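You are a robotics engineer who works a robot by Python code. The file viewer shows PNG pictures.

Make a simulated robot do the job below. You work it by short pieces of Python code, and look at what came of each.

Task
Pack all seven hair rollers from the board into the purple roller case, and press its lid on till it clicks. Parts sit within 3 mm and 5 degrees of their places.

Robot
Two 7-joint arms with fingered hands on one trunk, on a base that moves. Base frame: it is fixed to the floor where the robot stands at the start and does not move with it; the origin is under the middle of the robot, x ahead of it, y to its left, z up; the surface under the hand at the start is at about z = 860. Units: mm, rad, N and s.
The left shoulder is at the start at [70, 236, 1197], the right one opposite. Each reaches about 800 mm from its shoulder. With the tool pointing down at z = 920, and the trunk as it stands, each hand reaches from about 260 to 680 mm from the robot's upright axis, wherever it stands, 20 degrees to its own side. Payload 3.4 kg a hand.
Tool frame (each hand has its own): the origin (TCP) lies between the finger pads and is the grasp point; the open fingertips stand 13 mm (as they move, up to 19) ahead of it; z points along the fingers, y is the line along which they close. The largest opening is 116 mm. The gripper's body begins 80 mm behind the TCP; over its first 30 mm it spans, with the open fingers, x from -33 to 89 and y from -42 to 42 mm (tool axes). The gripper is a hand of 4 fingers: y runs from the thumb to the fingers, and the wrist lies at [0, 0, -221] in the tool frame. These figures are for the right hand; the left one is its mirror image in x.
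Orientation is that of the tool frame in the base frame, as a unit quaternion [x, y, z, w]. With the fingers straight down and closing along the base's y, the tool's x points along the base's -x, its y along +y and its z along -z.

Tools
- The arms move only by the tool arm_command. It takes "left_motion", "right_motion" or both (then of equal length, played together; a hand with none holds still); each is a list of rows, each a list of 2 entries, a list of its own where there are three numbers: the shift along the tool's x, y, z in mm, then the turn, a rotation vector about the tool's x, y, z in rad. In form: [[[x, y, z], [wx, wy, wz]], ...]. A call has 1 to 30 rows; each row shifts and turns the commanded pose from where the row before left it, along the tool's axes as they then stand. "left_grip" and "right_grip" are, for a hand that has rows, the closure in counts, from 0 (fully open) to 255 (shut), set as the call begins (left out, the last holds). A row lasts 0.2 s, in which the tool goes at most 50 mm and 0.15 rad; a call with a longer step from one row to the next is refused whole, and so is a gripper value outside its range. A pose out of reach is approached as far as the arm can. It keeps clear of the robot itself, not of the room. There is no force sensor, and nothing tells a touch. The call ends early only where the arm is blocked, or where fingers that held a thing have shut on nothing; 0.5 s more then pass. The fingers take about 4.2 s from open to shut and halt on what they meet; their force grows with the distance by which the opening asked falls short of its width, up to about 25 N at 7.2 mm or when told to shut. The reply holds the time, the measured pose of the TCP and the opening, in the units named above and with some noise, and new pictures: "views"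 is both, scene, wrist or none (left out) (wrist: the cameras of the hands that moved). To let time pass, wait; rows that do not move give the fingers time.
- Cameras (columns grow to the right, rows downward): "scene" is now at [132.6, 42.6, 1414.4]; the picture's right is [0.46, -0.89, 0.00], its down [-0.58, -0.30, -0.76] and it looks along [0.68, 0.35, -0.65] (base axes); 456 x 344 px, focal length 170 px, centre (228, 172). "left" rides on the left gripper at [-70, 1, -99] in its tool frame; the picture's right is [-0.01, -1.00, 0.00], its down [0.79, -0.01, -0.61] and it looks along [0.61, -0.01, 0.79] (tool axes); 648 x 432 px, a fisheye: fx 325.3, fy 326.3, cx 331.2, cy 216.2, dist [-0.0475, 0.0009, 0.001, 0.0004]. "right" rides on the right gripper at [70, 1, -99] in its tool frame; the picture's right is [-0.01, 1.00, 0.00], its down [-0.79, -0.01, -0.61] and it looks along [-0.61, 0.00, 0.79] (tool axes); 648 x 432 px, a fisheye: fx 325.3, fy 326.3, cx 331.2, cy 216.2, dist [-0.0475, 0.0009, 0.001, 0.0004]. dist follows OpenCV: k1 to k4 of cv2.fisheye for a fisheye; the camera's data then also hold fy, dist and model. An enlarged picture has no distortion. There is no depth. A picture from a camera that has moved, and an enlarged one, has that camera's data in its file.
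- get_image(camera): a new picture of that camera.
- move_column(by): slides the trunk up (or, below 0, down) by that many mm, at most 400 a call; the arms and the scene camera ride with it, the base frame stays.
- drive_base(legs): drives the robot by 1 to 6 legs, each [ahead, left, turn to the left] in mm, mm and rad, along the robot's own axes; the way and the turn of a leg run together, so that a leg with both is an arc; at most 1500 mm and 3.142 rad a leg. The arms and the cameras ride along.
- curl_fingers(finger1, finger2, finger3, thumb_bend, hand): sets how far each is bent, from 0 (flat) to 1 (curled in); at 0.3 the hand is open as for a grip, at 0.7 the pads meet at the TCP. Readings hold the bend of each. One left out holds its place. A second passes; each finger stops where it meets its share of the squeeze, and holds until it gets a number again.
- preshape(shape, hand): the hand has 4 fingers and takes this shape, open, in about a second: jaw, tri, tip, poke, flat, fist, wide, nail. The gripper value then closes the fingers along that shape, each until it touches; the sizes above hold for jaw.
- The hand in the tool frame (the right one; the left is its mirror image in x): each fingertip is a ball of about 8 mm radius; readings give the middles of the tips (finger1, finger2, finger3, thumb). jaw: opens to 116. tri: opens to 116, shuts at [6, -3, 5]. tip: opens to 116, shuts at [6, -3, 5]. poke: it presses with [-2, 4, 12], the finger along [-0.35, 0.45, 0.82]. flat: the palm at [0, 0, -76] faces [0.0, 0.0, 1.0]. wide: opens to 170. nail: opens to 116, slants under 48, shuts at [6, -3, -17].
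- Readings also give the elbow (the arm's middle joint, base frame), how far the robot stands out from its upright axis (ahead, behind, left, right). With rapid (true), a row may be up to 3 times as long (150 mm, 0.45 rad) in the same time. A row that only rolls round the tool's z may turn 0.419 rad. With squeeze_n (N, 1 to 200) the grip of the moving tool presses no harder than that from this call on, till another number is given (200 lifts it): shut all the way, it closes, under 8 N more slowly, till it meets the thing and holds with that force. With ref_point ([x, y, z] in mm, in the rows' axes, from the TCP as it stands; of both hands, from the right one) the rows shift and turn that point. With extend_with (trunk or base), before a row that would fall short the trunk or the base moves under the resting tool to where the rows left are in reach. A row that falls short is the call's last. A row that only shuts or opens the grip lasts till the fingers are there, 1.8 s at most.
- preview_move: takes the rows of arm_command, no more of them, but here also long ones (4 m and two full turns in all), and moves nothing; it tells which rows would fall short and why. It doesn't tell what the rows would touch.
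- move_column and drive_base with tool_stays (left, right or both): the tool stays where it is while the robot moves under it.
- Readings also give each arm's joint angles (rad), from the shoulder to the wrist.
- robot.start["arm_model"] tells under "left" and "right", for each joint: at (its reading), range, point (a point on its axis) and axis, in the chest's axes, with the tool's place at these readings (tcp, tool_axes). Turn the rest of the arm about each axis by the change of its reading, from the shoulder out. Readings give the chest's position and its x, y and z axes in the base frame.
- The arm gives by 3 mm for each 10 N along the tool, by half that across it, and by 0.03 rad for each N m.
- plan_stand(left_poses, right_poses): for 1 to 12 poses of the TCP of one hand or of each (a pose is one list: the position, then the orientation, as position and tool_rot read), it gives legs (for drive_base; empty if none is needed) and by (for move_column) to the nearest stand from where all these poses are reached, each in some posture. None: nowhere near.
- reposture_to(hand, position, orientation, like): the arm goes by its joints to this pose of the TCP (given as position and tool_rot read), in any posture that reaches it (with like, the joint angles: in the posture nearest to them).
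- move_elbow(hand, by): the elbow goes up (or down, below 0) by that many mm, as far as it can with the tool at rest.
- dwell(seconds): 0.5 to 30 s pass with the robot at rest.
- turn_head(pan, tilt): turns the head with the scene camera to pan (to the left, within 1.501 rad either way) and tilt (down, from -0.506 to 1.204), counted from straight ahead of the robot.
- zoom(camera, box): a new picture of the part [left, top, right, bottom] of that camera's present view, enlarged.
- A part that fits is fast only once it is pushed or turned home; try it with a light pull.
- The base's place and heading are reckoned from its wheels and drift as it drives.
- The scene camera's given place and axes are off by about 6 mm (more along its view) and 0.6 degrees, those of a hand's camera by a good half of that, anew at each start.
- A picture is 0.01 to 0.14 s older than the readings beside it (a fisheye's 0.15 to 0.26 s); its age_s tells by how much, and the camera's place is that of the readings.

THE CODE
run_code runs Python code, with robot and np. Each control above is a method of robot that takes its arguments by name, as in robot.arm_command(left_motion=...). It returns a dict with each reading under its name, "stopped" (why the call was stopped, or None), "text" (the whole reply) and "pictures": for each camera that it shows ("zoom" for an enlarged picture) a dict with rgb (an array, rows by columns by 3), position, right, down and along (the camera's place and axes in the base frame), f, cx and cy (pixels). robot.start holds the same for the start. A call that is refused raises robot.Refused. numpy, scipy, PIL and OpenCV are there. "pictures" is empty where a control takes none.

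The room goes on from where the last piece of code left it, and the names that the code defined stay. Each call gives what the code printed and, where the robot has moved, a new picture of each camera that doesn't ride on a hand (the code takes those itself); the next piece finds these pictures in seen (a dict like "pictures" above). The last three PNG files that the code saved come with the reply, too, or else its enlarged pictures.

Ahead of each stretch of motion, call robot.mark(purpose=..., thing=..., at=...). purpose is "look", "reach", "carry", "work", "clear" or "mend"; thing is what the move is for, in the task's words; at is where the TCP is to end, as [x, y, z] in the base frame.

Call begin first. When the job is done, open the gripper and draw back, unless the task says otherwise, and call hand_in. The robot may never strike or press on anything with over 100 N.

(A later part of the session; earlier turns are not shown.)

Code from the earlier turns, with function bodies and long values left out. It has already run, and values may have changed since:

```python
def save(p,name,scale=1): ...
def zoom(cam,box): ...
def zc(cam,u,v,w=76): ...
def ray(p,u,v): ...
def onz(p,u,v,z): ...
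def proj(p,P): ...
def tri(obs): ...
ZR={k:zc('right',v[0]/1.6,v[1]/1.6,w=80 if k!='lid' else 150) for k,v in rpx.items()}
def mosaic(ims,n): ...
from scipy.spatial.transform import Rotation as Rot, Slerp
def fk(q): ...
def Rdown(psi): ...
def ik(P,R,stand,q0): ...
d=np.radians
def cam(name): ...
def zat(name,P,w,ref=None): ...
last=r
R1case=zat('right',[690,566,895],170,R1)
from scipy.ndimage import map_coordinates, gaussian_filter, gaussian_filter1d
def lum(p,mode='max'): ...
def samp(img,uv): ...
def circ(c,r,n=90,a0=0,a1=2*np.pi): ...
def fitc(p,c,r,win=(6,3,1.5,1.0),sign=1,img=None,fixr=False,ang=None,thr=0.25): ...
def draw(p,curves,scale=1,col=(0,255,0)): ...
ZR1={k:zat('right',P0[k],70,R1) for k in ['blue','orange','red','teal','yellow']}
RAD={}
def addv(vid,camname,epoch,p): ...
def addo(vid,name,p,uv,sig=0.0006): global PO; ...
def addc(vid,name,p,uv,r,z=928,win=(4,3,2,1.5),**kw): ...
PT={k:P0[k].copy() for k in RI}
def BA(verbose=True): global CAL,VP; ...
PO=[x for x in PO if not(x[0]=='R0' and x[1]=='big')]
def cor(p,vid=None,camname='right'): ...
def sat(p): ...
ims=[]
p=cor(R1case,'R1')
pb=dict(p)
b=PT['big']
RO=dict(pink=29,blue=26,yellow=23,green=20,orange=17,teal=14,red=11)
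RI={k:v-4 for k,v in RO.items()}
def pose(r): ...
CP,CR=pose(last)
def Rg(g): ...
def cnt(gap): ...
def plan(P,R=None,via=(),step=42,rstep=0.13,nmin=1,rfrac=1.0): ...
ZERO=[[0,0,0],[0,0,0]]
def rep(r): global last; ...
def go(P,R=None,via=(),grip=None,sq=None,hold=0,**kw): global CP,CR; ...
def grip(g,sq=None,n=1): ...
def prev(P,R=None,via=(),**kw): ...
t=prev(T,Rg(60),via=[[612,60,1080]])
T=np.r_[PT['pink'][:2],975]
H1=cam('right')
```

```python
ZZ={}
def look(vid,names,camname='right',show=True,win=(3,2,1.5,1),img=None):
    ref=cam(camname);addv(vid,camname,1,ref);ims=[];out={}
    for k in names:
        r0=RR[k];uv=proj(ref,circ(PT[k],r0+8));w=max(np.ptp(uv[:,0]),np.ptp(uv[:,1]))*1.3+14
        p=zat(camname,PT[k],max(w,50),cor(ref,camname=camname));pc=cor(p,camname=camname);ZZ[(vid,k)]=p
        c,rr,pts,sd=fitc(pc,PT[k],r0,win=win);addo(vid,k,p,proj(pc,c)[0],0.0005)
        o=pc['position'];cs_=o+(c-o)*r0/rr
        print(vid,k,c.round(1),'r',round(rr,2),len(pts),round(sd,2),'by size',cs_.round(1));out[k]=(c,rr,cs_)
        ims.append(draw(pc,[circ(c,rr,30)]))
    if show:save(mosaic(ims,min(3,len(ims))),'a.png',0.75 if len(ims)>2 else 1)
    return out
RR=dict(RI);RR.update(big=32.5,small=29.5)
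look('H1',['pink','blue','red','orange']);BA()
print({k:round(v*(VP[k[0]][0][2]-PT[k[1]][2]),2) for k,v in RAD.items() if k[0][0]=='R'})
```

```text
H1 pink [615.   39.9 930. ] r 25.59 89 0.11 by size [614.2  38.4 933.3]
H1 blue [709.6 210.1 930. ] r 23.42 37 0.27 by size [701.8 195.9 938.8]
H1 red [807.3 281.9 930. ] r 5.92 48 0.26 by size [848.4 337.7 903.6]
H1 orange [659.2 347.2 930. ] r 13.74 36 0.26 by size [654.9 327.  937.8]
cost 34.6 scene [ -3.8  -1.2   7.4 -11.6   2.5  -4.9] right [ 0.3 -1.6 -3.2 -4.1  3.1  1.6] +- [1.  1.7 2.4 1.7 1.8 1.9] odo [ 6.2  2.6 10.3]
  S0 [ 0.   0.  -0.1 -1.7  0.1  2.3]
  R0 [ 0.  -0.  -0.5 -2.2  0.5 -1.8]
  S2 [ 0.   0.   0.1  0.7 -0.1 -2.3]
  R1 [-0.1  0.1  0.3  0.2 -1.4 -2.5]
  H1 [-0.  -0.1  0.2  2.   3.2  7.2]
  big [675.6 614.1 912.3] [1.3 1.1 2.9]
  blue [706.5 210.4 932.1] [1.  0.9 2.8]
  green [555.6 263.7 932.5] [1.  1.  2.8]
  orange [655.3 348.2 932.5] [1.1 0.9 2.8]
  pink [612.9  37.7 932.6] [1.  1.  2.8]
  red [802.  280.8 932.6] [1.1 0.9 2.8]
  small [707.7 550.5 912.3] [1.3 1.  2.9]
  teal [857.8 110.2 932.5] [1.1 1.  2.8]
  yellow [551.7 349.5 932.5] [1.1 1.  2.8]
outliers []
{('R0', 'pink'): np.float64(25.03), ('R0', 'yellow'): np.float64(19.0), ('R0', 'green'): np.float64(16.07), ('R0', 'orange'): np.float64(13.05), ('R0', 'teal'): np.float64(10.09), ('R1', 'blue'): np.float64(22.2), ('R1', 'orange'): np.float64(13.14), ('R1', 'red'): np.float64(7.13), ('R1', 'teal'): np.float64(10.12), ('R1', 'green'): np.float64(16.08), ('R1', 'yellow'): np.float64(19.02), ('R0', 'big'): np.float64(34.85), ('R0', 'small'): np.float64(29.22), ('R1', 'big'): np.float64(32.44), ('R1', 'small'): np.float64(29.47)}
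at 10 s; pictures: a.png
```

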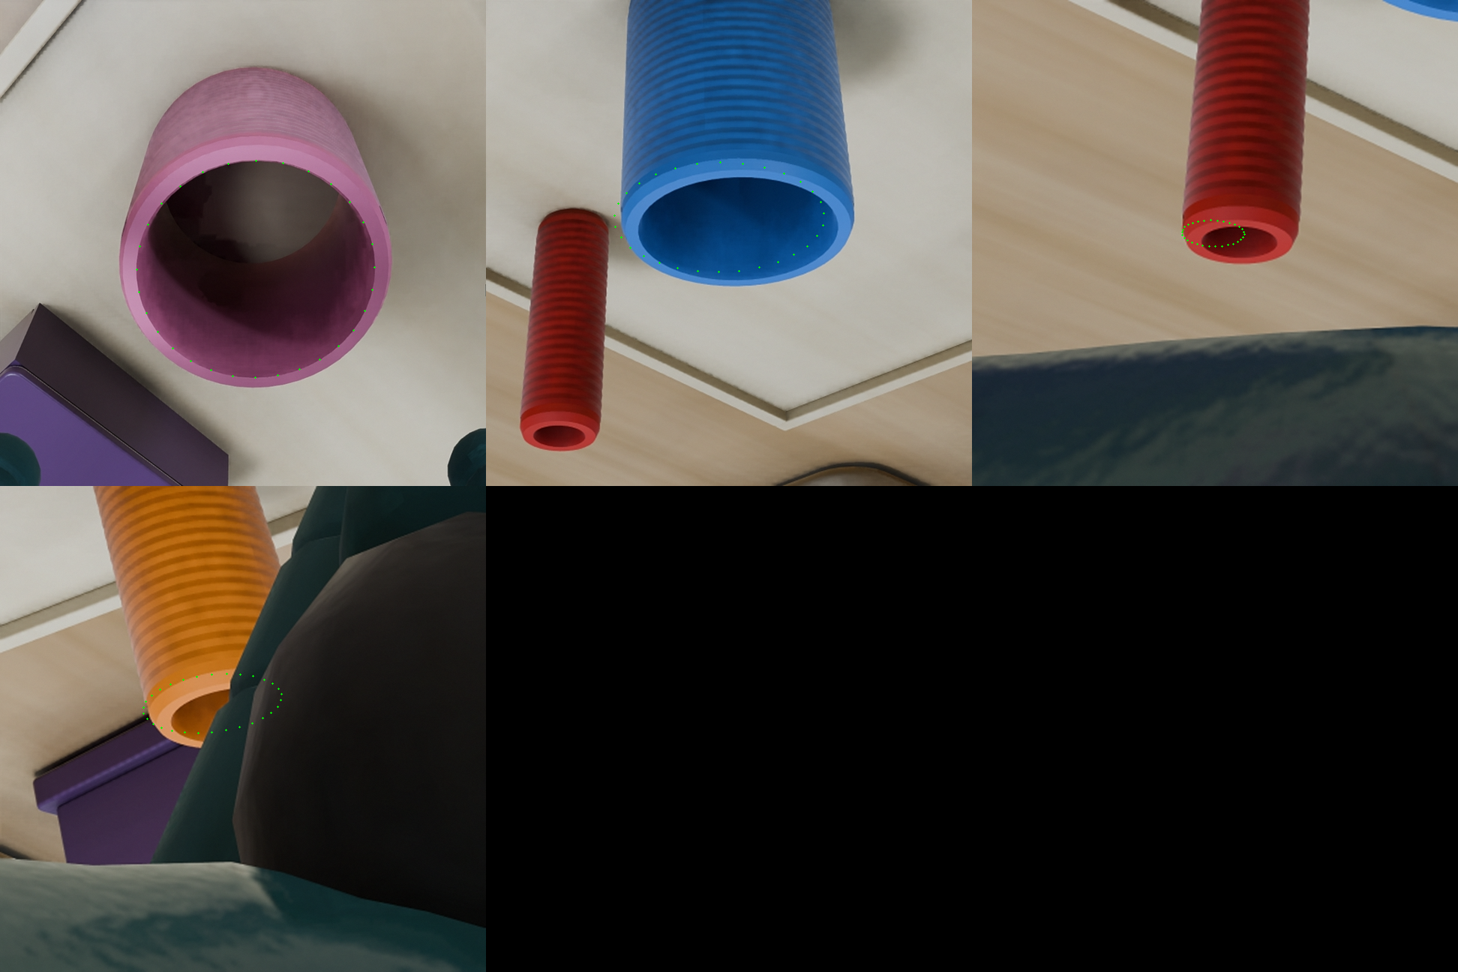

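```python
def coarse(p,c,r,rng=9,img=None,ang=None):
    img=gaussian_filter(lum(p,'mean'),1) if img is None else img
    img=np.log(img+8)
    A=np.linspace(0,2*np.pi,48,endpoint=False) if ang is None else np.array(ang);E=np.c_[np.cos(A),np.sin(A),0*A]
    g=np.arange(-rng,rng+.01,0.6);G=np.array([[x,y,0] for x in g for y in g])+c
    o=samp(img,proj(p,(G[:,None]+(r+1)*E).reshape(-1,3)));i=samp(img,proj(p,(G[:,None]+(r-1)*E).reshape(-1,3)))
    sc=np.nan_to_num(np.clip(o-i,-.4,.4)).reshape(len(G),-1).sum(1)
    return G[sc.argmax()]
def look(vid,names,camname='right',show=True,win=(1.5,1.2,1),rng=9):
    ref=cam(camname);addv(vid,camname,1,ref);ims=[];out={}
    for k in names:
        r0=RR[k];uv=proj(ref,circ(PT[k],r0+8));w=max(np.ptp(uv[:,0]),np.ptp(uv[:,1]))*1.3+14
        p=zat(camname,PT[k],min(430,max(w,50)),cor(ref,camname=camname));pc=cor(p,camname=camname);ZZ[(vid,k)]=p
        c,rr,pts,sd=fitc(pc,coarse(pc,PT[k],r0,rng),r0,win=win);addo(vid,k,p,proj(pc,c)[0],0.0005)
        o=pc['position'];cs_=o+(c-o)*r0/rr
        print(vid,k,c.round(1),'r',round(rr,2),len(pts),round(sd,2),'by size',cs_.round(1));out[k]=(c,rr,cs_)
        ims.append(draw(pc,[circ(c,rr,30)]))
    if show:save(mosaic(ims,min(3,len(ims))),'a.png',0.75 if len(ims)>2 else 1)
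    return out
PO=[x for x in PO if x[0]!='H1']
look('H1',['pink','blue','red'],rng=14);BA()
p,R=pose(last);tips=p+np.array(last['right_fingertips'])@R.T
ims=[]
for t in tips:
    z=zat('right',t,80,H1);v=t-z['position'];v/=np.linalg.norm(v);e1=np.cross(v,[0,0,1]);e1/=np.linalg.norm(e1);e2=np.cross(v,e1);a=np.linspace(0,6.28,40)
    ims.append(draw(z,[t+8*(np.cos(a)[:,None]*e1+np.sin(a)[:,None]*e2),t[None]]))
save(mosaic(ims,2),'b.png',0.75)
```

```text
H1 pink [613.   37.7 932.6] r 25.4 88 0.11 by size [612.5  36.7 934.9]
H1 blue [706.4 214.9 932.1] r 22.54 90 0.05 by size [703.3 209.1 935.6]
H1 red [802.8 286.3 932.6] r 7.27 90 0.07 by size [794.3 274.5 938. ]
cost 5.9 scene [ -3.5  -2.7   8.7 -14.1   3.   -4.9] right [ 0.1 -1.  -1.8 -0.3  0.6  2.7] +- [1.  1.7 2.3 1.6 1.7 1.8] odo [ 7.2  0.4 14.8]
  S0 [-0.   0.  -0.1 -0.5  0.3  0.8]
  R0 [ 0.  -0.   0.   0.3 -0.5 -0.4]
  S2 [ 0.1  0.   0.  -0.3  0.4 -0.7]
  R1 [-0.1 -0.   0.   0.2  0.3  0.2]
  H1 [ 0.  -0.  -0.1 -0.2  0.1 -0.3]
  big [674.3 612.7 912.7] [1.3 1.1 2.8]
  blue [705.4 210.8 932.7] [1.  0.9 2.7]
  green [555.6 263.2 932.7] [1.  1.  2.7]
  orange [654.9 347.8 932.7] [1.  0.9 2.8]
  pink [613.6  37.6 932.7] [1.  1.  2.8]
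  red [800.6 280.9 932.7] [1.1 0.9 2.8]
  small [706.2 549.4 912.7] [1.2 1.  2.8]
  teal [856.7 110.7 932.7] [1.1 1.  2.8]
  yellow [551.5 348.9 932.7] [1.  1.  2.7]
outliers []
at 10 s; pictures: a.png, b.png
```

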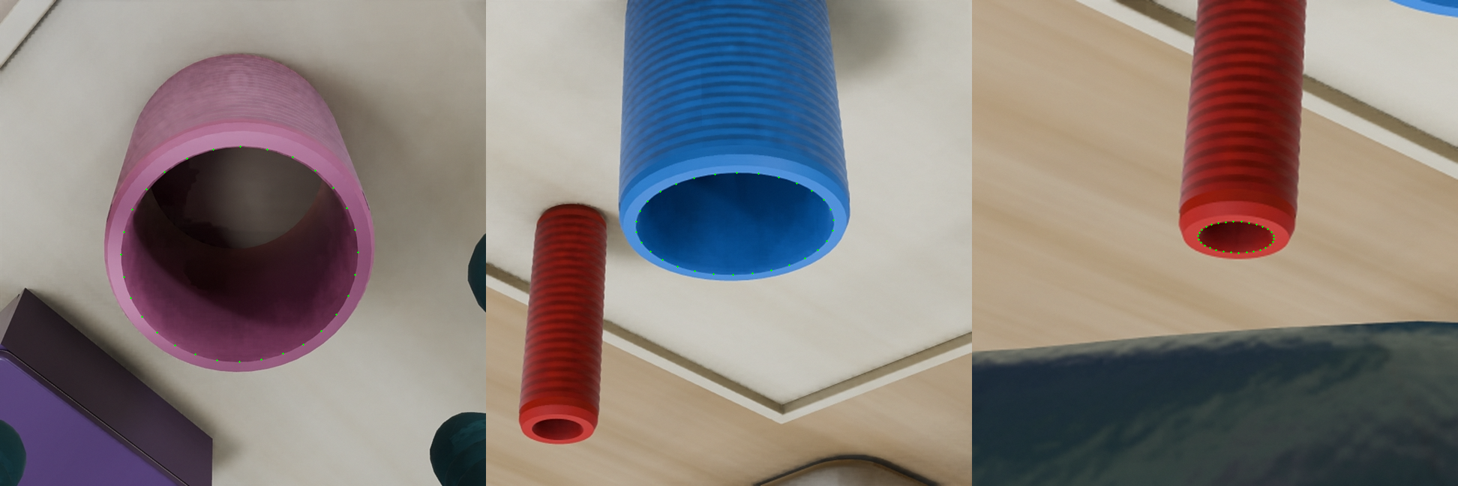

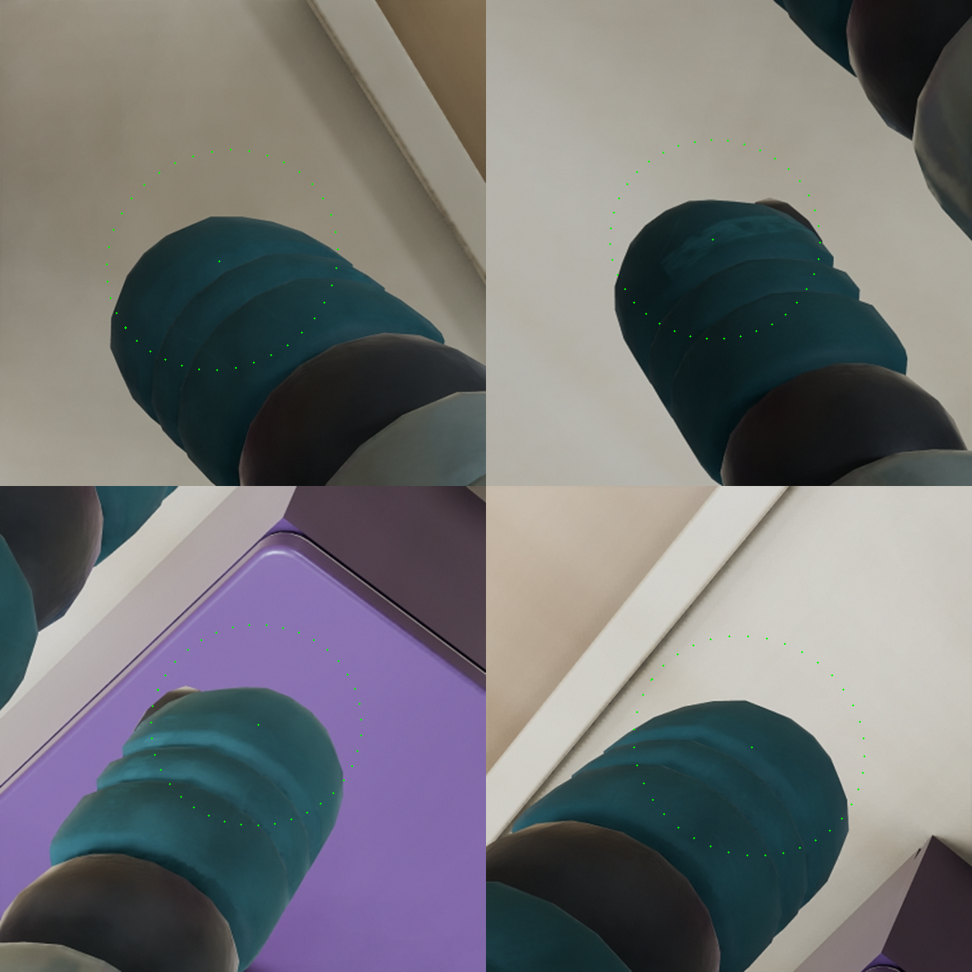

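```python
go([613.4,37.0,928],step=20)
look('H2',['pink','blue'],rng=6);BA()
def intool(P):
    p,R=pose(last);return R.T@(np.array(P)-p)
print(intool(PT['pink']))
def balls(z,r=8):
    p,R=pose(last);out=[]
    for t in p+np.array(last['right_fingertips'])@R.T:
        v=t-z['position'];v/=np.linalg.norm(v);e1=np.cross(v,[0,0,1]);e1/=np.linalg.norm(e1);e2=np.cross(v,e1);a=np.linspace(0,6.28,24)
        out.append(t+r*(np.cos(a)[:,None]*e1+np.sin(a)[:,None]*e2))
    return out
z=cor(zat('scene',PT['pink'],45),camname='scene');save(draw(z,balls(z)+[circ(PT['pink'],25,30)],2),'b.png')
```

```text
t 10.9 stop None pos [612.5  34.7 928.1] err [-0.9 -2.3  0.1] rot err [2. 1. 0.] gap 73.4 
  tips [[19.4, 45.0, 5.1], [-19.0, 45.2, 5.6], [-18.8, -44.8, 5.1], [18.9, -45.1, 5.2]] 
  q [1.508, 2.168, -1.695, 2.15, -1.635, 1.405, 1.049] elbow [341.3, -93.4, 1201.6] chest [147.8, 349.5, 1197.8]
H2 pink [613.8  36.4 932.7] r 24.64 85 0.1 by size [614.3  37.4 931.3]
H2 blue [703.7 206.7 932.7] r 21.7 71 0.04 by size [705.5 209.9 931.4]
cost 8.0 scene [ -3.7  -2.4   8.5 -14.    3.   -5. ] right [ 0.3 -1.1 -1.9 -1.   0.3  2.8] +- [1.  1.7 2.3 1.5 1.7 1.7] odo [ 7.1  0.1 14.7]
  R0 [ 0.  -0.1 -0.1  0.1 -0.  -0.2]
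  S2 [ 0.1 -0.   0.  -0.2  0.4 -0.7]
  R1 [-0.1  0.1 -0.   0.6  0.4  0.6]
  H1 [ 0.3 -0.3 -0.4 -1.4  0.3 -0. ]
  H2 [-0.2  0.2  0.5  1.6 -0.8 -0.9]
  big [674.6 613.2 912.1] [1.3 1.1 2.8]
  blue [705.7 210.8 932.2] [1.  0.9 2.7]
  green [555.7 263.2 932.2] [1.  1.  2.7]
  orange [655.1 347.9 932.2] [1.  0.9 2.7]
  pink [613.8  37.4 932.2] [1.  0.9 2.7]
  red [801.  281.  932.2] [1.  0.9 2.7]
  small [706.6 549.9 912.1] [1.2 1.  2.8]
  teal [857.2 110.6 932.2] [1.  0.9 2.7]
  yellow [551.6 349.  932.1] [1.  1.  2.7]
outliers []
[-2.96428943  0.20076569 -4.05231143]
at 11 s; pictures: scene, a.png, b.png
```

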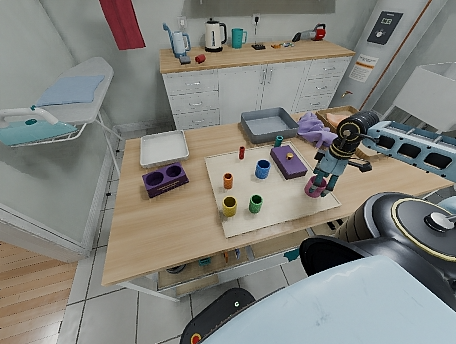

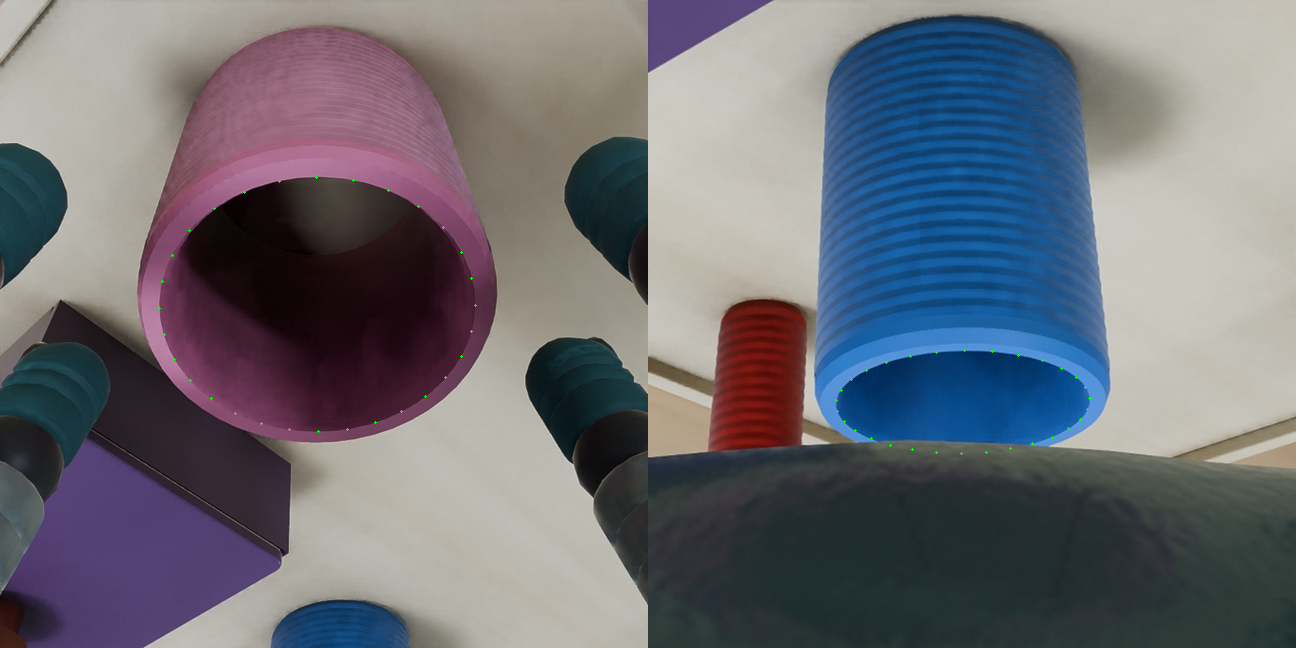

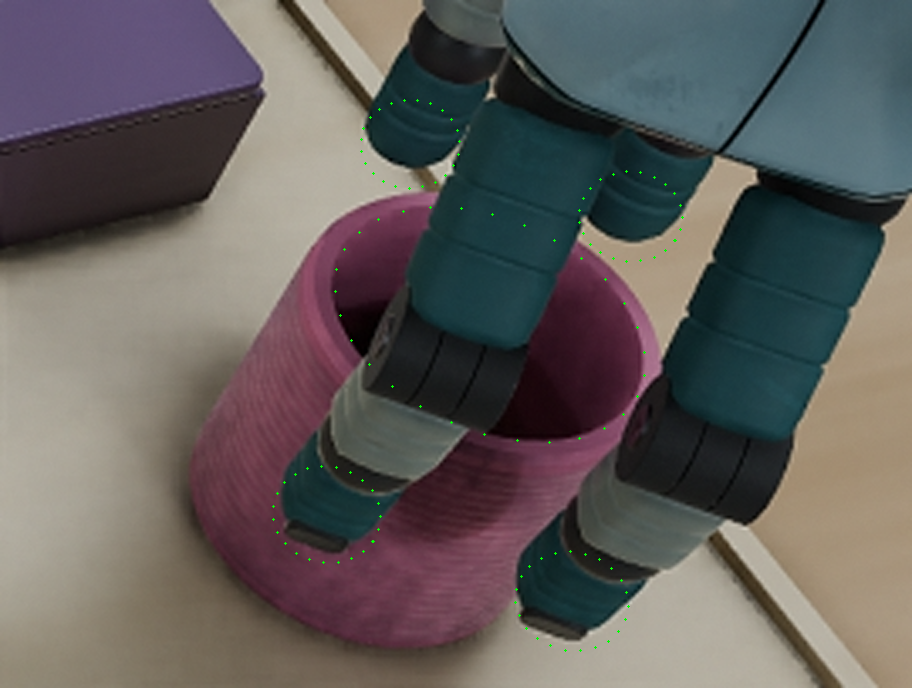

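```python
go(CP+[1.1,1.9,-2.0],grip=255,sq=10,hold=5)
def toolcam(p):
    # picture with its pose expressed in the tool frame (fixed mount)
    q=dict(p);q.update(position=TC[0],right=TC[1][:,0],down=TC[1][:,1],along=TC[1][:,2]);return q
H=cam('right');p,R=pose(last);Hc=cor(H)
TC=(R.T@(Hc['position']-p),R.T@np.c_[Hc['right'],Hc['down'],Hc['along']]);print(TC)
def held(k,c0=(0,0,-6),rng=7,name='b.png',w=250):
    z=toolcam(zoom('right',[331-w/2,190-w/2,331+w/2,190+w/2]))
    c,rr,pts,sd=fitc(z,coarse(z,np.array(c0,float),RI[k],rng),RI[k],win=(1.5,1.2,1))
    o=z['position'];c=o+(c-o)*RI[k]/rr;print('held top',c.round(2),len(pts),round(sd,2))
    save(draw(z,[circ(c,RI[k],30),circ(c+[0,0,58.5],RO[k],60),circ(c+[0,0,60],RI[k],40)],1.5),name);return c,z
c,z=held('pink')
```

```text
t 12.7 stop None pos [615.6  37.6 925.6] err [ 1.1 -1.3 -0.4] rot err [2. 1. 0.] gap 42.1 
  tips [[18.7, 29.1, 4.8], [-19.1, 29.5, 5.0], [-19.4, -27.2, 4.3], [19.5, -28.8, 4.0]] 
  q [1.506, 2.161, -1.7, 2.152, -1.641, 1.396, 1.059] elbow [342.9, -90.6, 1202.1] chest [147.8, 349.5, 1197.8]
(array([  71.27981647,    2.2396807 , -100.02179381]), array([[-0.0102923 , -0.79389302, -0.60795796],
       [ 0.99987132, -0.01020259, -0.00353633],
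       [-0.00337447, -0.60788921,  0.79390762]]))
held top [ 0.5   2.52 -6.82] 77 0.12
at 13 s; pictures: scene, b.png
```

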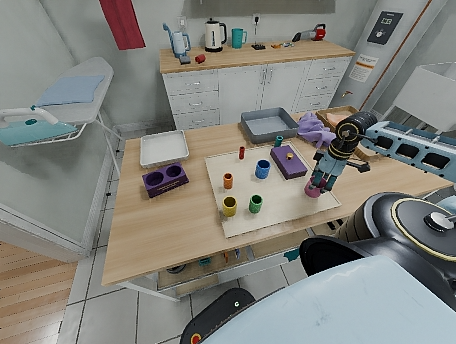

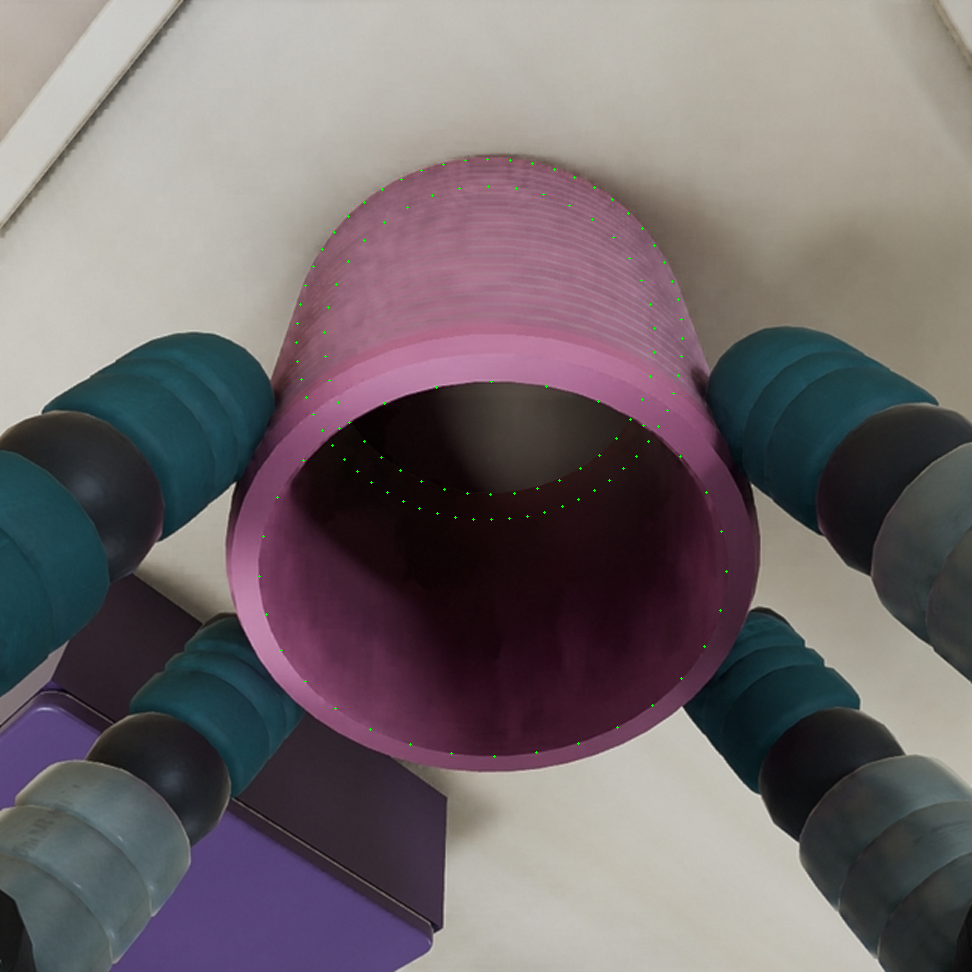

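```python
def aim(P,R,c,z):
    t=np.array(P,float)-R@np.array([c[0],c[1],0]);t[2]=z;return t
robot.mark(purpose='carry',thing='pink hair roller',at=[674,613,926])
T=aim(PT['big'],Rg(115),c,988)
go(T,Rg(115),via=[CP+[0,0,70],CP+[4,40,112],np.r_[T[:2]+[-6,-60],1035]])
c,z=held('pink');save(cam('right'),'a.png',1.6)
save(zat('scene',PT['big']+[0,0,20],60),'c.png',2)
```

```text
t 18.6 stop None pos [676.5 613.5 987.5] err [-0.2 -1.2 -0.5] rot err [-5.  3.  1.] gap 42.0 
  tips [[18.7, 29.1, 4.8], [-19.0, 29.8, 3.5], [-19.4, -27.2, 4.3], [19.5, -28.8, 4.0]] 
  q [1.56, 0.086, -1.489, 0.824, -1.632, 1.625, 0.841] elbow [558.5, 331.4, 1196.3] chest [146.7, 352.4, 1197.1]
held top [ 0.77  2.61 -7.7 ] 90 0.09
at 19 s; pictures: scene, b.png, a.png, c.png
```

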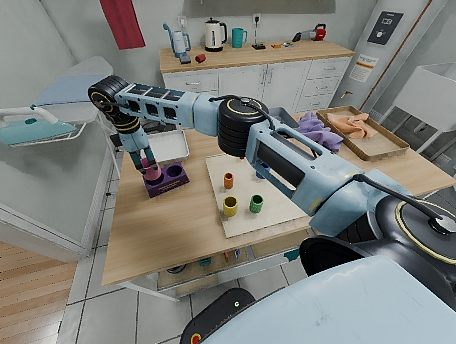

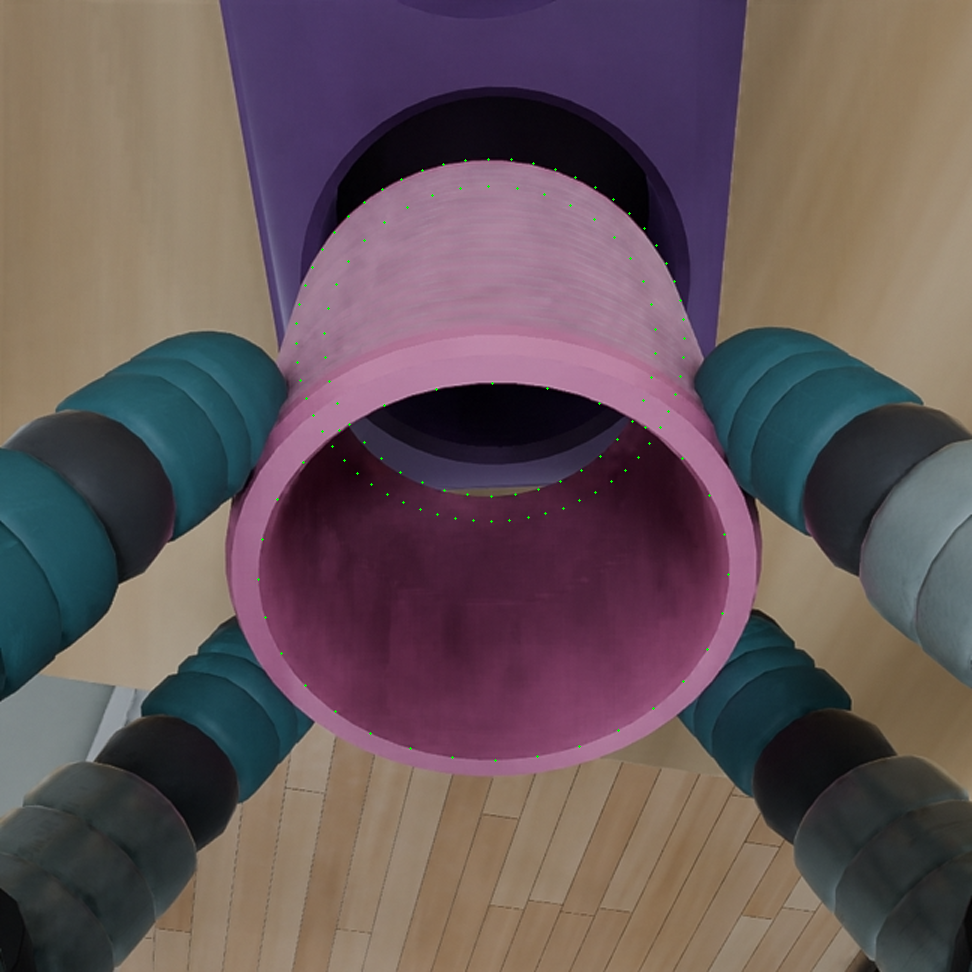

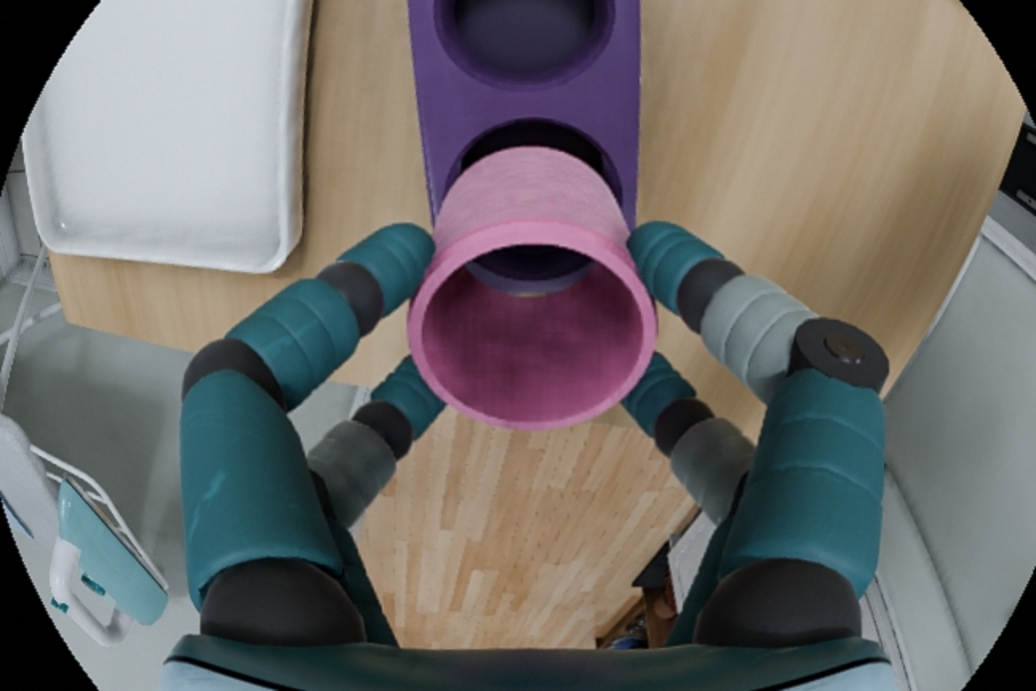

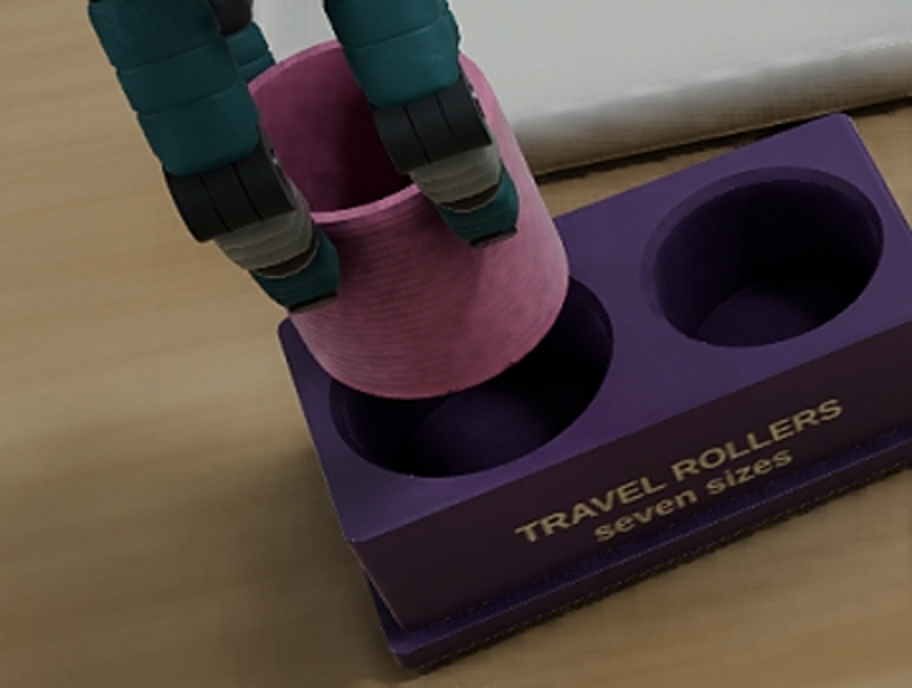

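```python
ang=np.r_[d(np.arange(-85,86,3)),d(np.arange(150,211,3))]
w0=intool(PT['big']);print(w0)
li=np.log(lum(z,'mean')+8)
cw,rw,pts,sd=fitc(z,w0,32.5,win=(1.3,1.0,0.8),ang=ang,img=lum(z,'mean'));print(cw,rw,len(pts),sd)
o=z['position'];print(o+(cw-o)*32.5/rw)
zb=dict(z);zb['rgb']=255*(z['rgb']/255.)**.6
save(draw(zb,[circ(cw,rw,60)],2)[:800,200:1100],'b.png')
look('H3',['small'],rng=3)
```

```text
[-0.80689327  1.45002874 75.43721901]
[ 1.85239645  2.27355207 75.43721901] 30.95703411863002 51 0.19861368661239978
[-1.6080171   2.2752403  84.18247766]
H3 small [708.4 548.5 912.1] r 29.53 50 0.03 by size [708.4 548.5 912.2]
at 19 s; pictures: b.png, a.png
```

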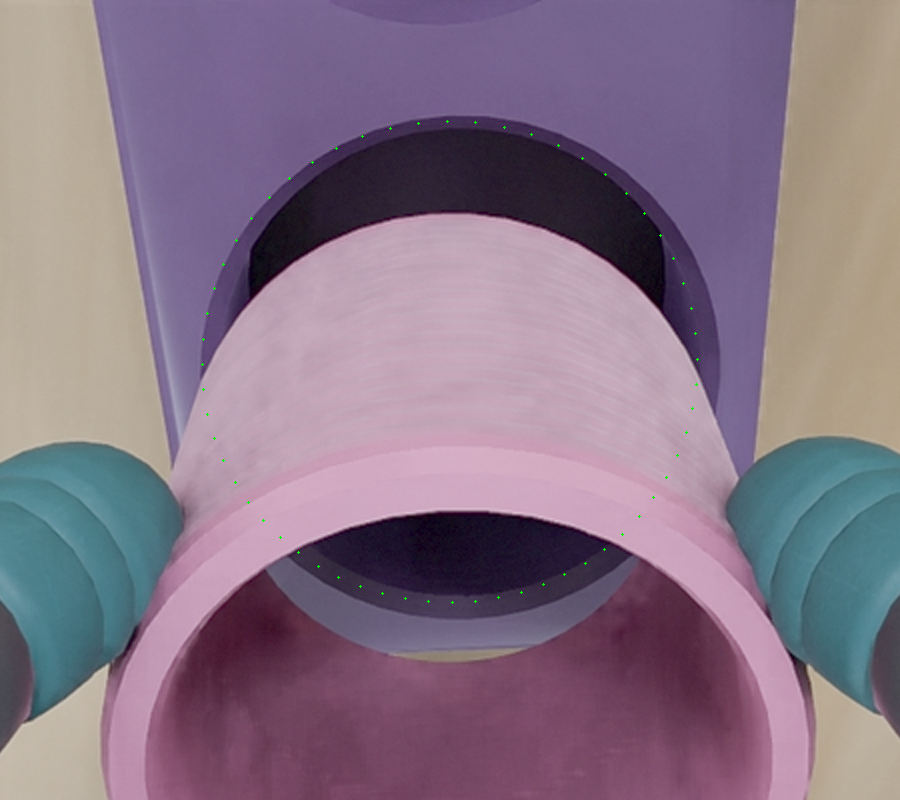

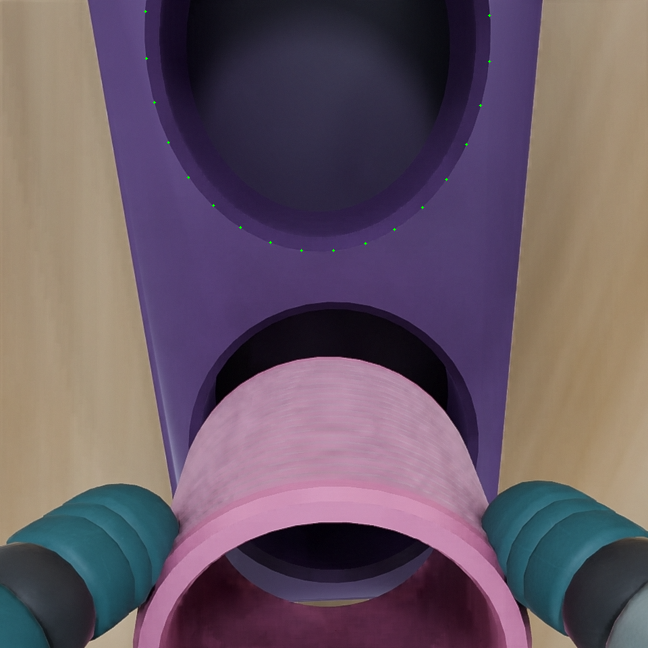

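```python
w1=w0+[1.8,1.3,0]
cw,rw,pts,sd=fitc(z,w1,32.5,win=(0.8,0.7,0.6),ang=ang);print(cw,rw,len(pts),sd)
print(o+(cw-o)*32.5/rw)
zz=zoom('right',[331-125,65,331+125,315]);addo('H3','big',zz,proj(z,cw)[0],0.0005)
save(draw(zb,[circ(cw,rw,60)],2)[:800,200:1100],'b.png')
BA();print(intool(PT['big']))
```

```text
[ 0.79702578  3.59987289 75.43721901] 32.585295859011644 78 0.042641584023863095
[ 0.98152281  3.59631243 74.97793433]
cost 9.2 scene [ -3.9  -3.    9.6 -13.6   4.   -4.1] right [-0.  -0.5 -1.  -1.7 -0.5  3.9] +- [0.6 1.6 2.2 1.4 1.5 1.5] odo [ 6.9  0.8 15.1]
  S2 [ 0.1  0.2  0.1  0.3  0.2 -0.4]
  R1 [ 0.  -0.1  0.   0.4  0.3  0.9]
  H1 [ 0.3 -0.4 -0.4 -1.3  0.3 -0.1]
  H2 [-0.2  0.2  0.5  1.7 -0.9 -0.9]
  H3 [-0.2  0.1 -0.1  0.2  0.2 -0.3]
  big [676.  613.2 912.2] [0.7 0.6 2.6]
  blue [706.7 211.  932.2] [0.6 0.7 2.6]
  green [556.9 263.6 932.2] [0.6 0.6 2.6]
  orange [656.3 348.1 932.2] [0.6 0.6 2.6]
  pink [614.6  37.8 932.2] [0.7 0.7 2.6]
  red [802.  281.  932.3] [0.7 0.7 2.6]
  small [708.  549.8 912.2] [0.7 0.6 2.6]
  teal [858.  110.7 932.2] [0.8 0.8 2.6]
  yellow [552.8 349.3 932.2] [0.5 0.6 2.6]
outliers []
[-0.14941054  0.21135095 75.29195678]
at 19 s; pictures: b.png
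```

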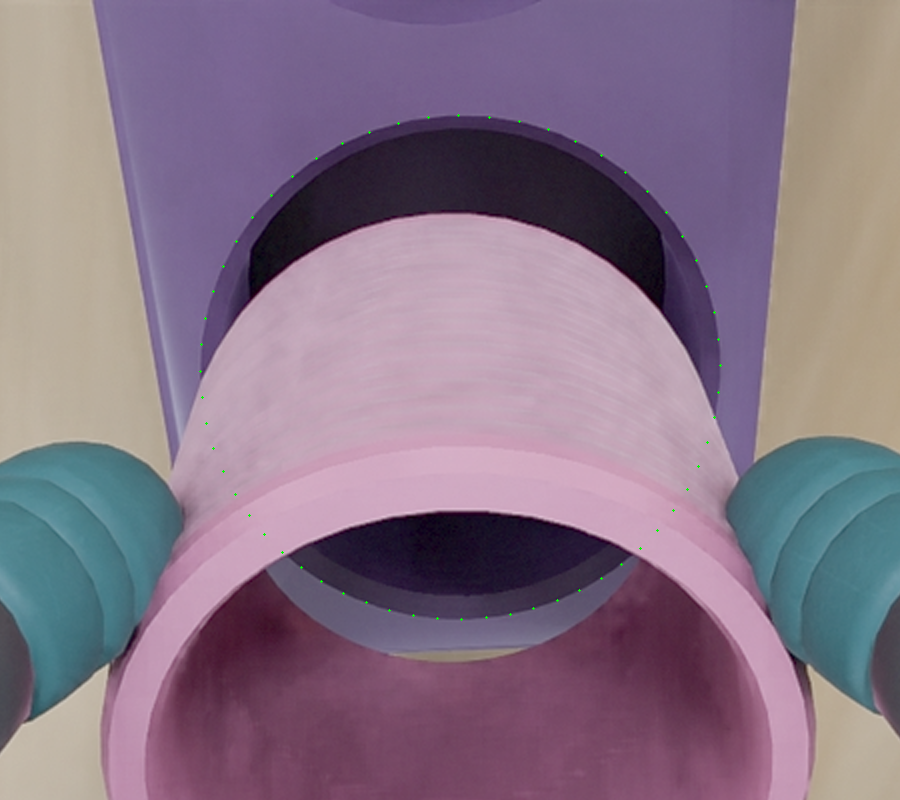

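```python
dl=CR@np.array([0.1,1.0,0])
go(CP+dl+[0,0,-61.5],via=[CP+dl+[0,0,-12]],step=10)
c,z=held('pink')
save(zat('scene',PT['big']+[0,0,5],60),'c.png',2)
```

```text
t 20.7 stop stopped in row 7 (right hand): the held thing left the tool; the commanded pose is now the measured one pos [675.  612.6 944.2] err [-0.8 -1.6 17.7] rot err [-3. -1.  1.] gap 4.0 
  tips [[19.6, 10.4, 5.2], [-19.0, 9.3, 3.9], [-18.8, -8.7, 5.4], [19.6, -10.0, 5.1]] 
  q [1.491, 0.093, -1.518, 0.836, -1.662, 1.55, 0.846] elbow [560.6, 327.3, 1176.0] chest [146.5, 352.3, 1197.1]
held top [ 7.9   6.43 -7.78] 43 0.26
at 21 s; pictures: scene, b.png, c.png
```

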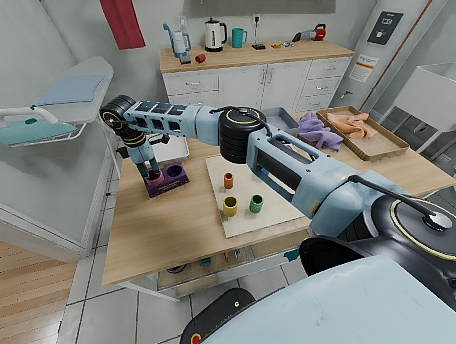

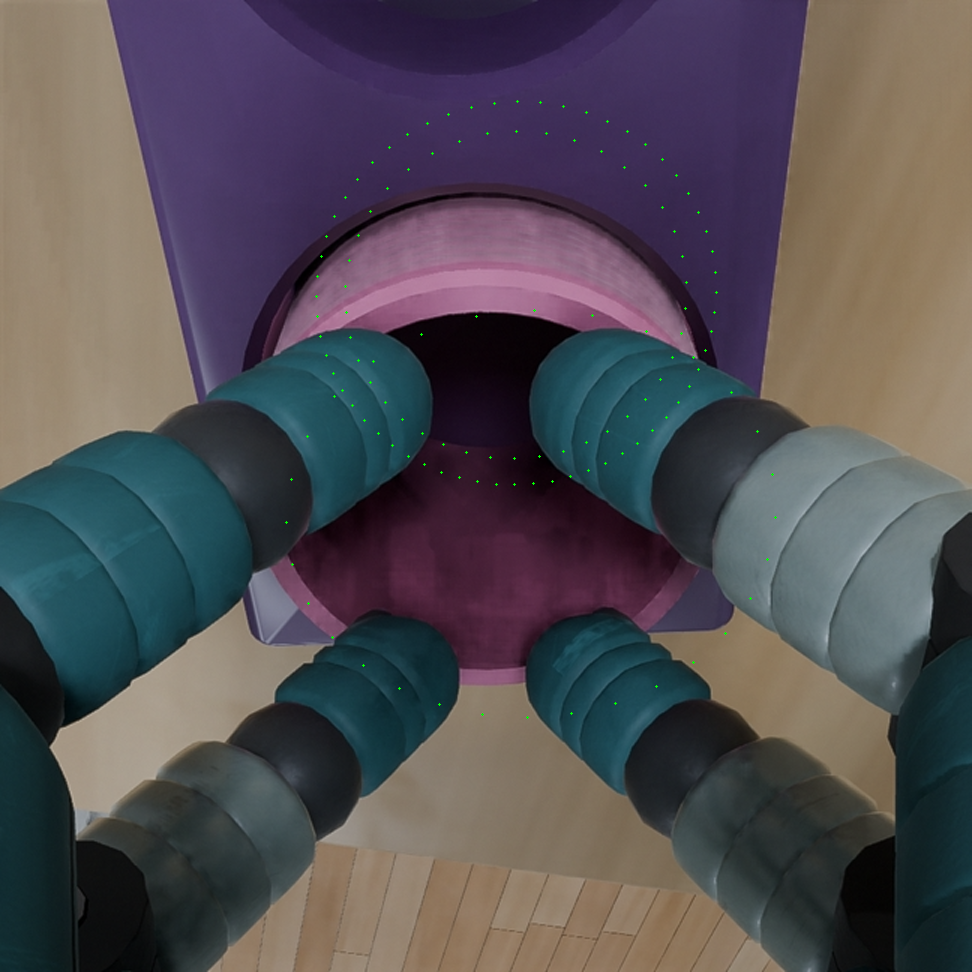

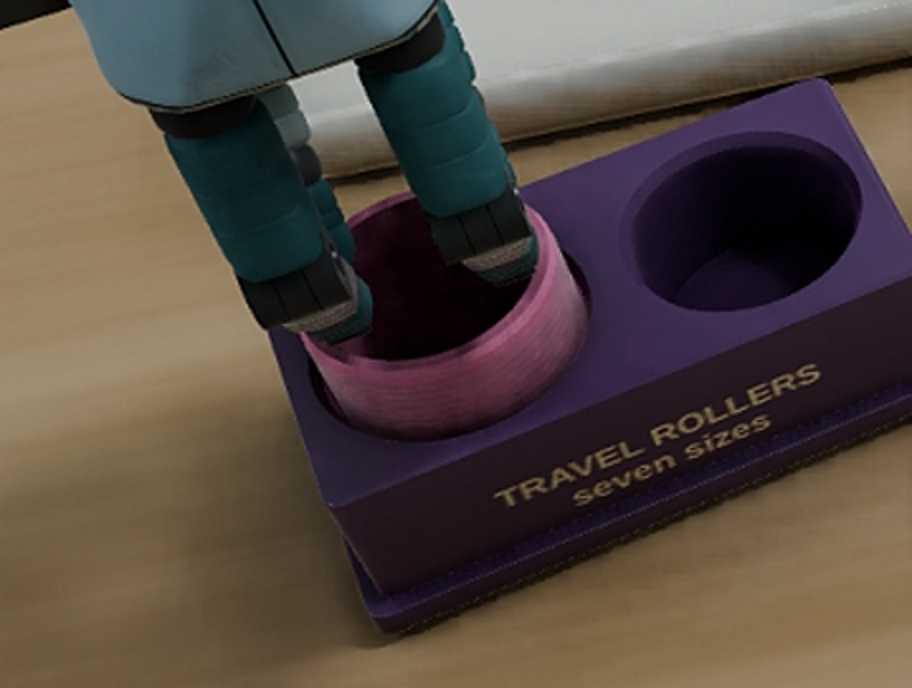

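```python
print(last['text'])
CP,CR=pose(last)
w0=np.array([0.5,2.6,31.5])
cw,rw,pts,sd=fitc(z,coarse(z,w0,32.5,2,ang=d(np.arange(-70,71,3))),32.5,win=(0.8,0.7,0.6),ang=d(np.arange(-70,71,3)));print(cw,rw,len(pts),sd)
p0=np.array([0.5,2.6,11.5])
save(draw(z,[circ(w0,32.5,60),circ(p0,25,60),circ(p0,27.5,60)],1.5),'b.png')
zs=cor(zat('scene',PT['big']+[0,0,10],36),camname='scene');zs['rgb']=255*(zs['rgb']/255.)**.6
save(draw(zs,[circ(PT['big'],32.5,40),circ(PT['big']+[0,0,20],25,40)]+balls(zs),2),'c.png')
```

```text
clock: 20.7
left_position: [249.9, 893.0, 1203.3]
left_tool_rot: [-0.267, 0.964, -0.001, 0.0]
left_finger_gap: 115.9
left_shape: jaw
left_bend: [0.3, 0.3, 0.3, 0.3]
left_fingertips: [[-19.2, 66.0, 4.5], [18.6, 65.8, 4.7], [18.9, -66.5, 4.7], [-18.8, -64.9, 5.8]]
left_joint angles: [0.166, 2.231, 0.098, 1.752, -0.873, 1.696, -1.367]
left_elbow: [-25.1, 771.5, 1368.5]
right_position: [675.0, 612.6, 944.2]
right_tool_rot: [0.844, -0.537, 0.001, 0.001]
right_finger_gap: 4.0
right_shape: jaw
right_bend: [0.69, 0.69, 0.7, 0.69]
right_fingertips: [[19.6, 10.4, 5.2], [-19.0, 9.3, 3.9], [-18.8, -8.7, 5.4], [19.6, -10.0, 5.1]]
right_joint angles: [1.491, 0.093, -1.518, 0.836, -1.662, 1.55, 0.846]
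right_elbow: [560.6, 327.3, 1176.0]
right joints allow a turn about the tool's z of: [2.094, -3.84]
trunk travel left (down, up): [-703.0, 237.0]
robot x, y, heading: [144.2, 346.6, 0.54]
stands out: [642.0, 263.0, 523.0, 298.0]
chest position: [146.5, 352.3, 1197.1]
chest axes: [[0.8569, 0.5155, -0.0025], [-0.5155, 0.8569, -0.0013], [0.0015, 0.0024, 1.0]]
head pan, tilt: [-0.602, 0.85]
stopped in row 7 (right hand): the held thing left the tool; the commanded pose is now the measured one
[-0.05643639  1.095798   31.5       ] 32.44781063038543 46 0.057707791343104546
at 21 s; pictures: b.png, c.png
```

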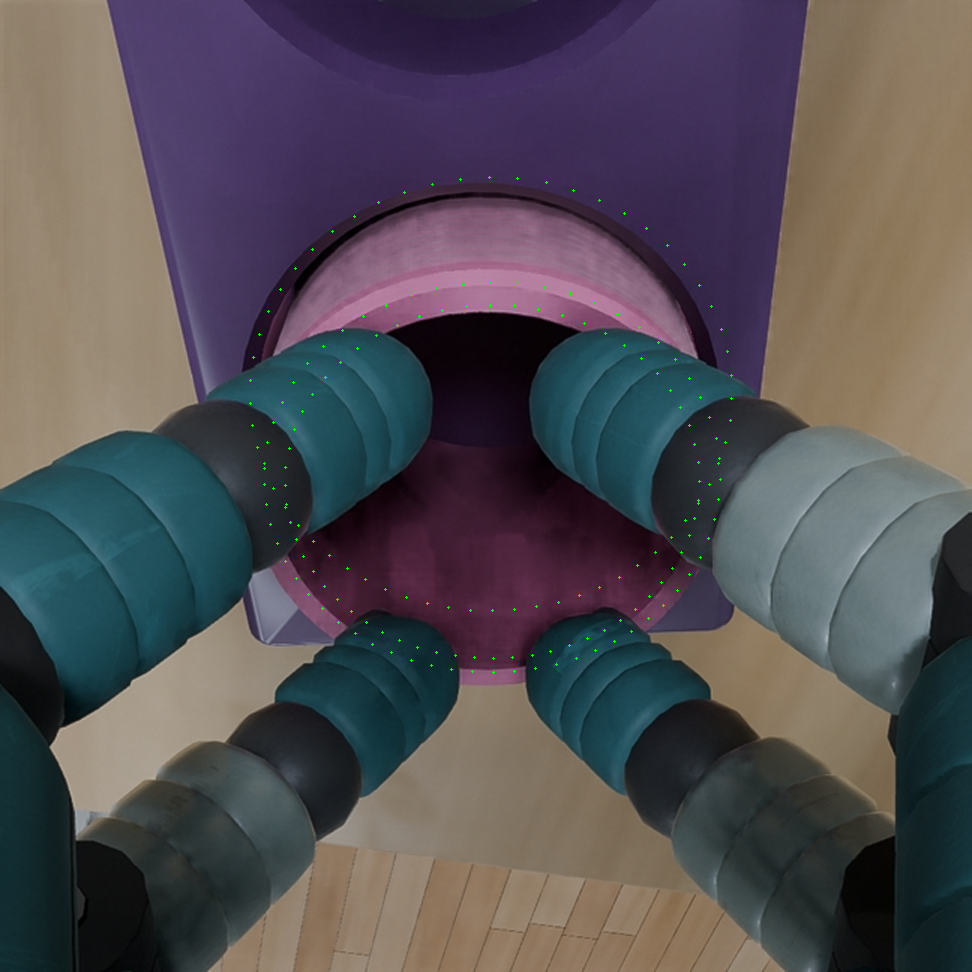

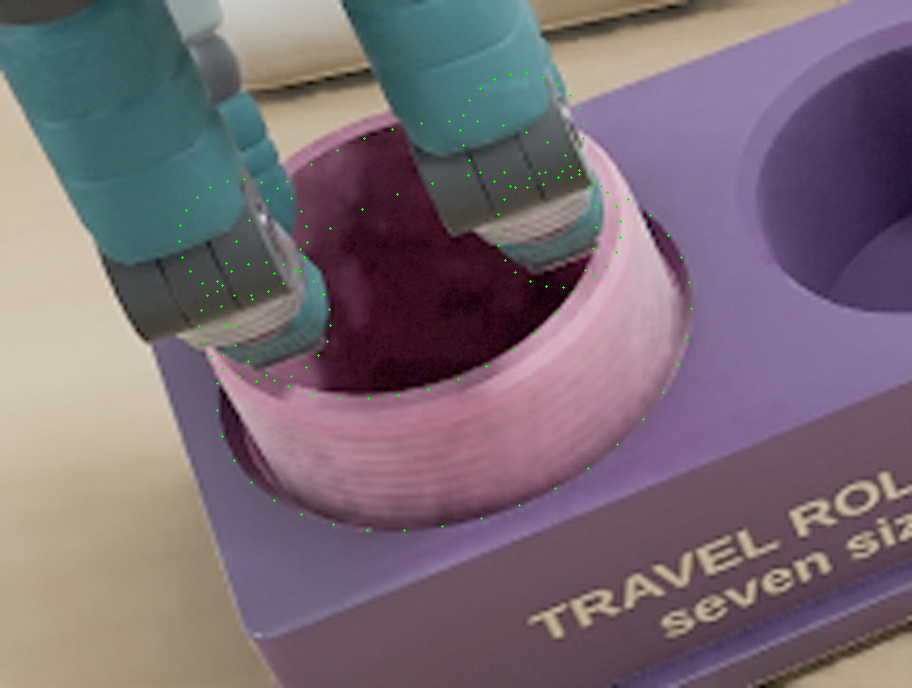

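```python
Rn=np.c_[[-0.0097,1,0.0005],[-0.795,-0.008,-0.6065],[-0.6065,-0.0055,0.7951]];Rn=Rot.from_matrix(Rn).as_matrix()
def setTC():
    global TC
    c=CAL['right'];TC=(np.array([70,1,-99.])+Rn@c[:3],Rn@Rot.from_rotvec(c[3:]/1000).as_matrix())
old=TC;setTC();GC=TC[0]+TC[1]@old[1].T@(np.array([0.77,2.61,-7.7])-old[0]);print(TC,GC)
robot.mark(purpose='reach',thing='blue hair roller',at=[707,211,926])
T=aim(PT['blue'],Rg(105),[0,0.5],926)
go(T,Rg(105),via=[CP+[0,0,35],CP+[3,-40,62],np.r_[T[:2]+[-3,40],1005],np.r_[T[:2],985],np.r_[T[:2],960]],grip=cnt(66),step=36)
c,z=held('blue');look('H4',['blue'],rng=5,show=False)
```

```text
(array([ 71.0248067 ,   1.00375929, -99.48908344]), array([[-0.01307432, -0.79395679, -0.60783359],
       [ 0.99991263, -0.01156699, -0.00639893],
       [-0.00195033, -0.60786414,  0.79403865]])) [ 0.52565813  1.04654142 -7.16461885]
t 25.7 stop None pos [706.6 210.9 924.8] err [-0.6 -0.2 -1.2] rot err [3. 8. 2.] gap 66.1 
  tips [[19.0, 40.8, 5.7], [-19.1, 41.1, 3.8], [-19.7, -40.5, 4.3], [19.0, -41.0, 4.0]] 
  q [1.321, 1.48, -1.463, 1.899, -1.632, 1.447, 0.7] elbow [510.1, -21.3, 1186.2] chest [147.6, 349.8, 1197.1]
held top [ 0.02  0.23 -8.65] 90 0.07
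H4 blue [707.5 212.  932.2] r 22.02 90 0.05 by size [707.5 212.  932.3]
at 26 s; pictures: scene, b.png
```

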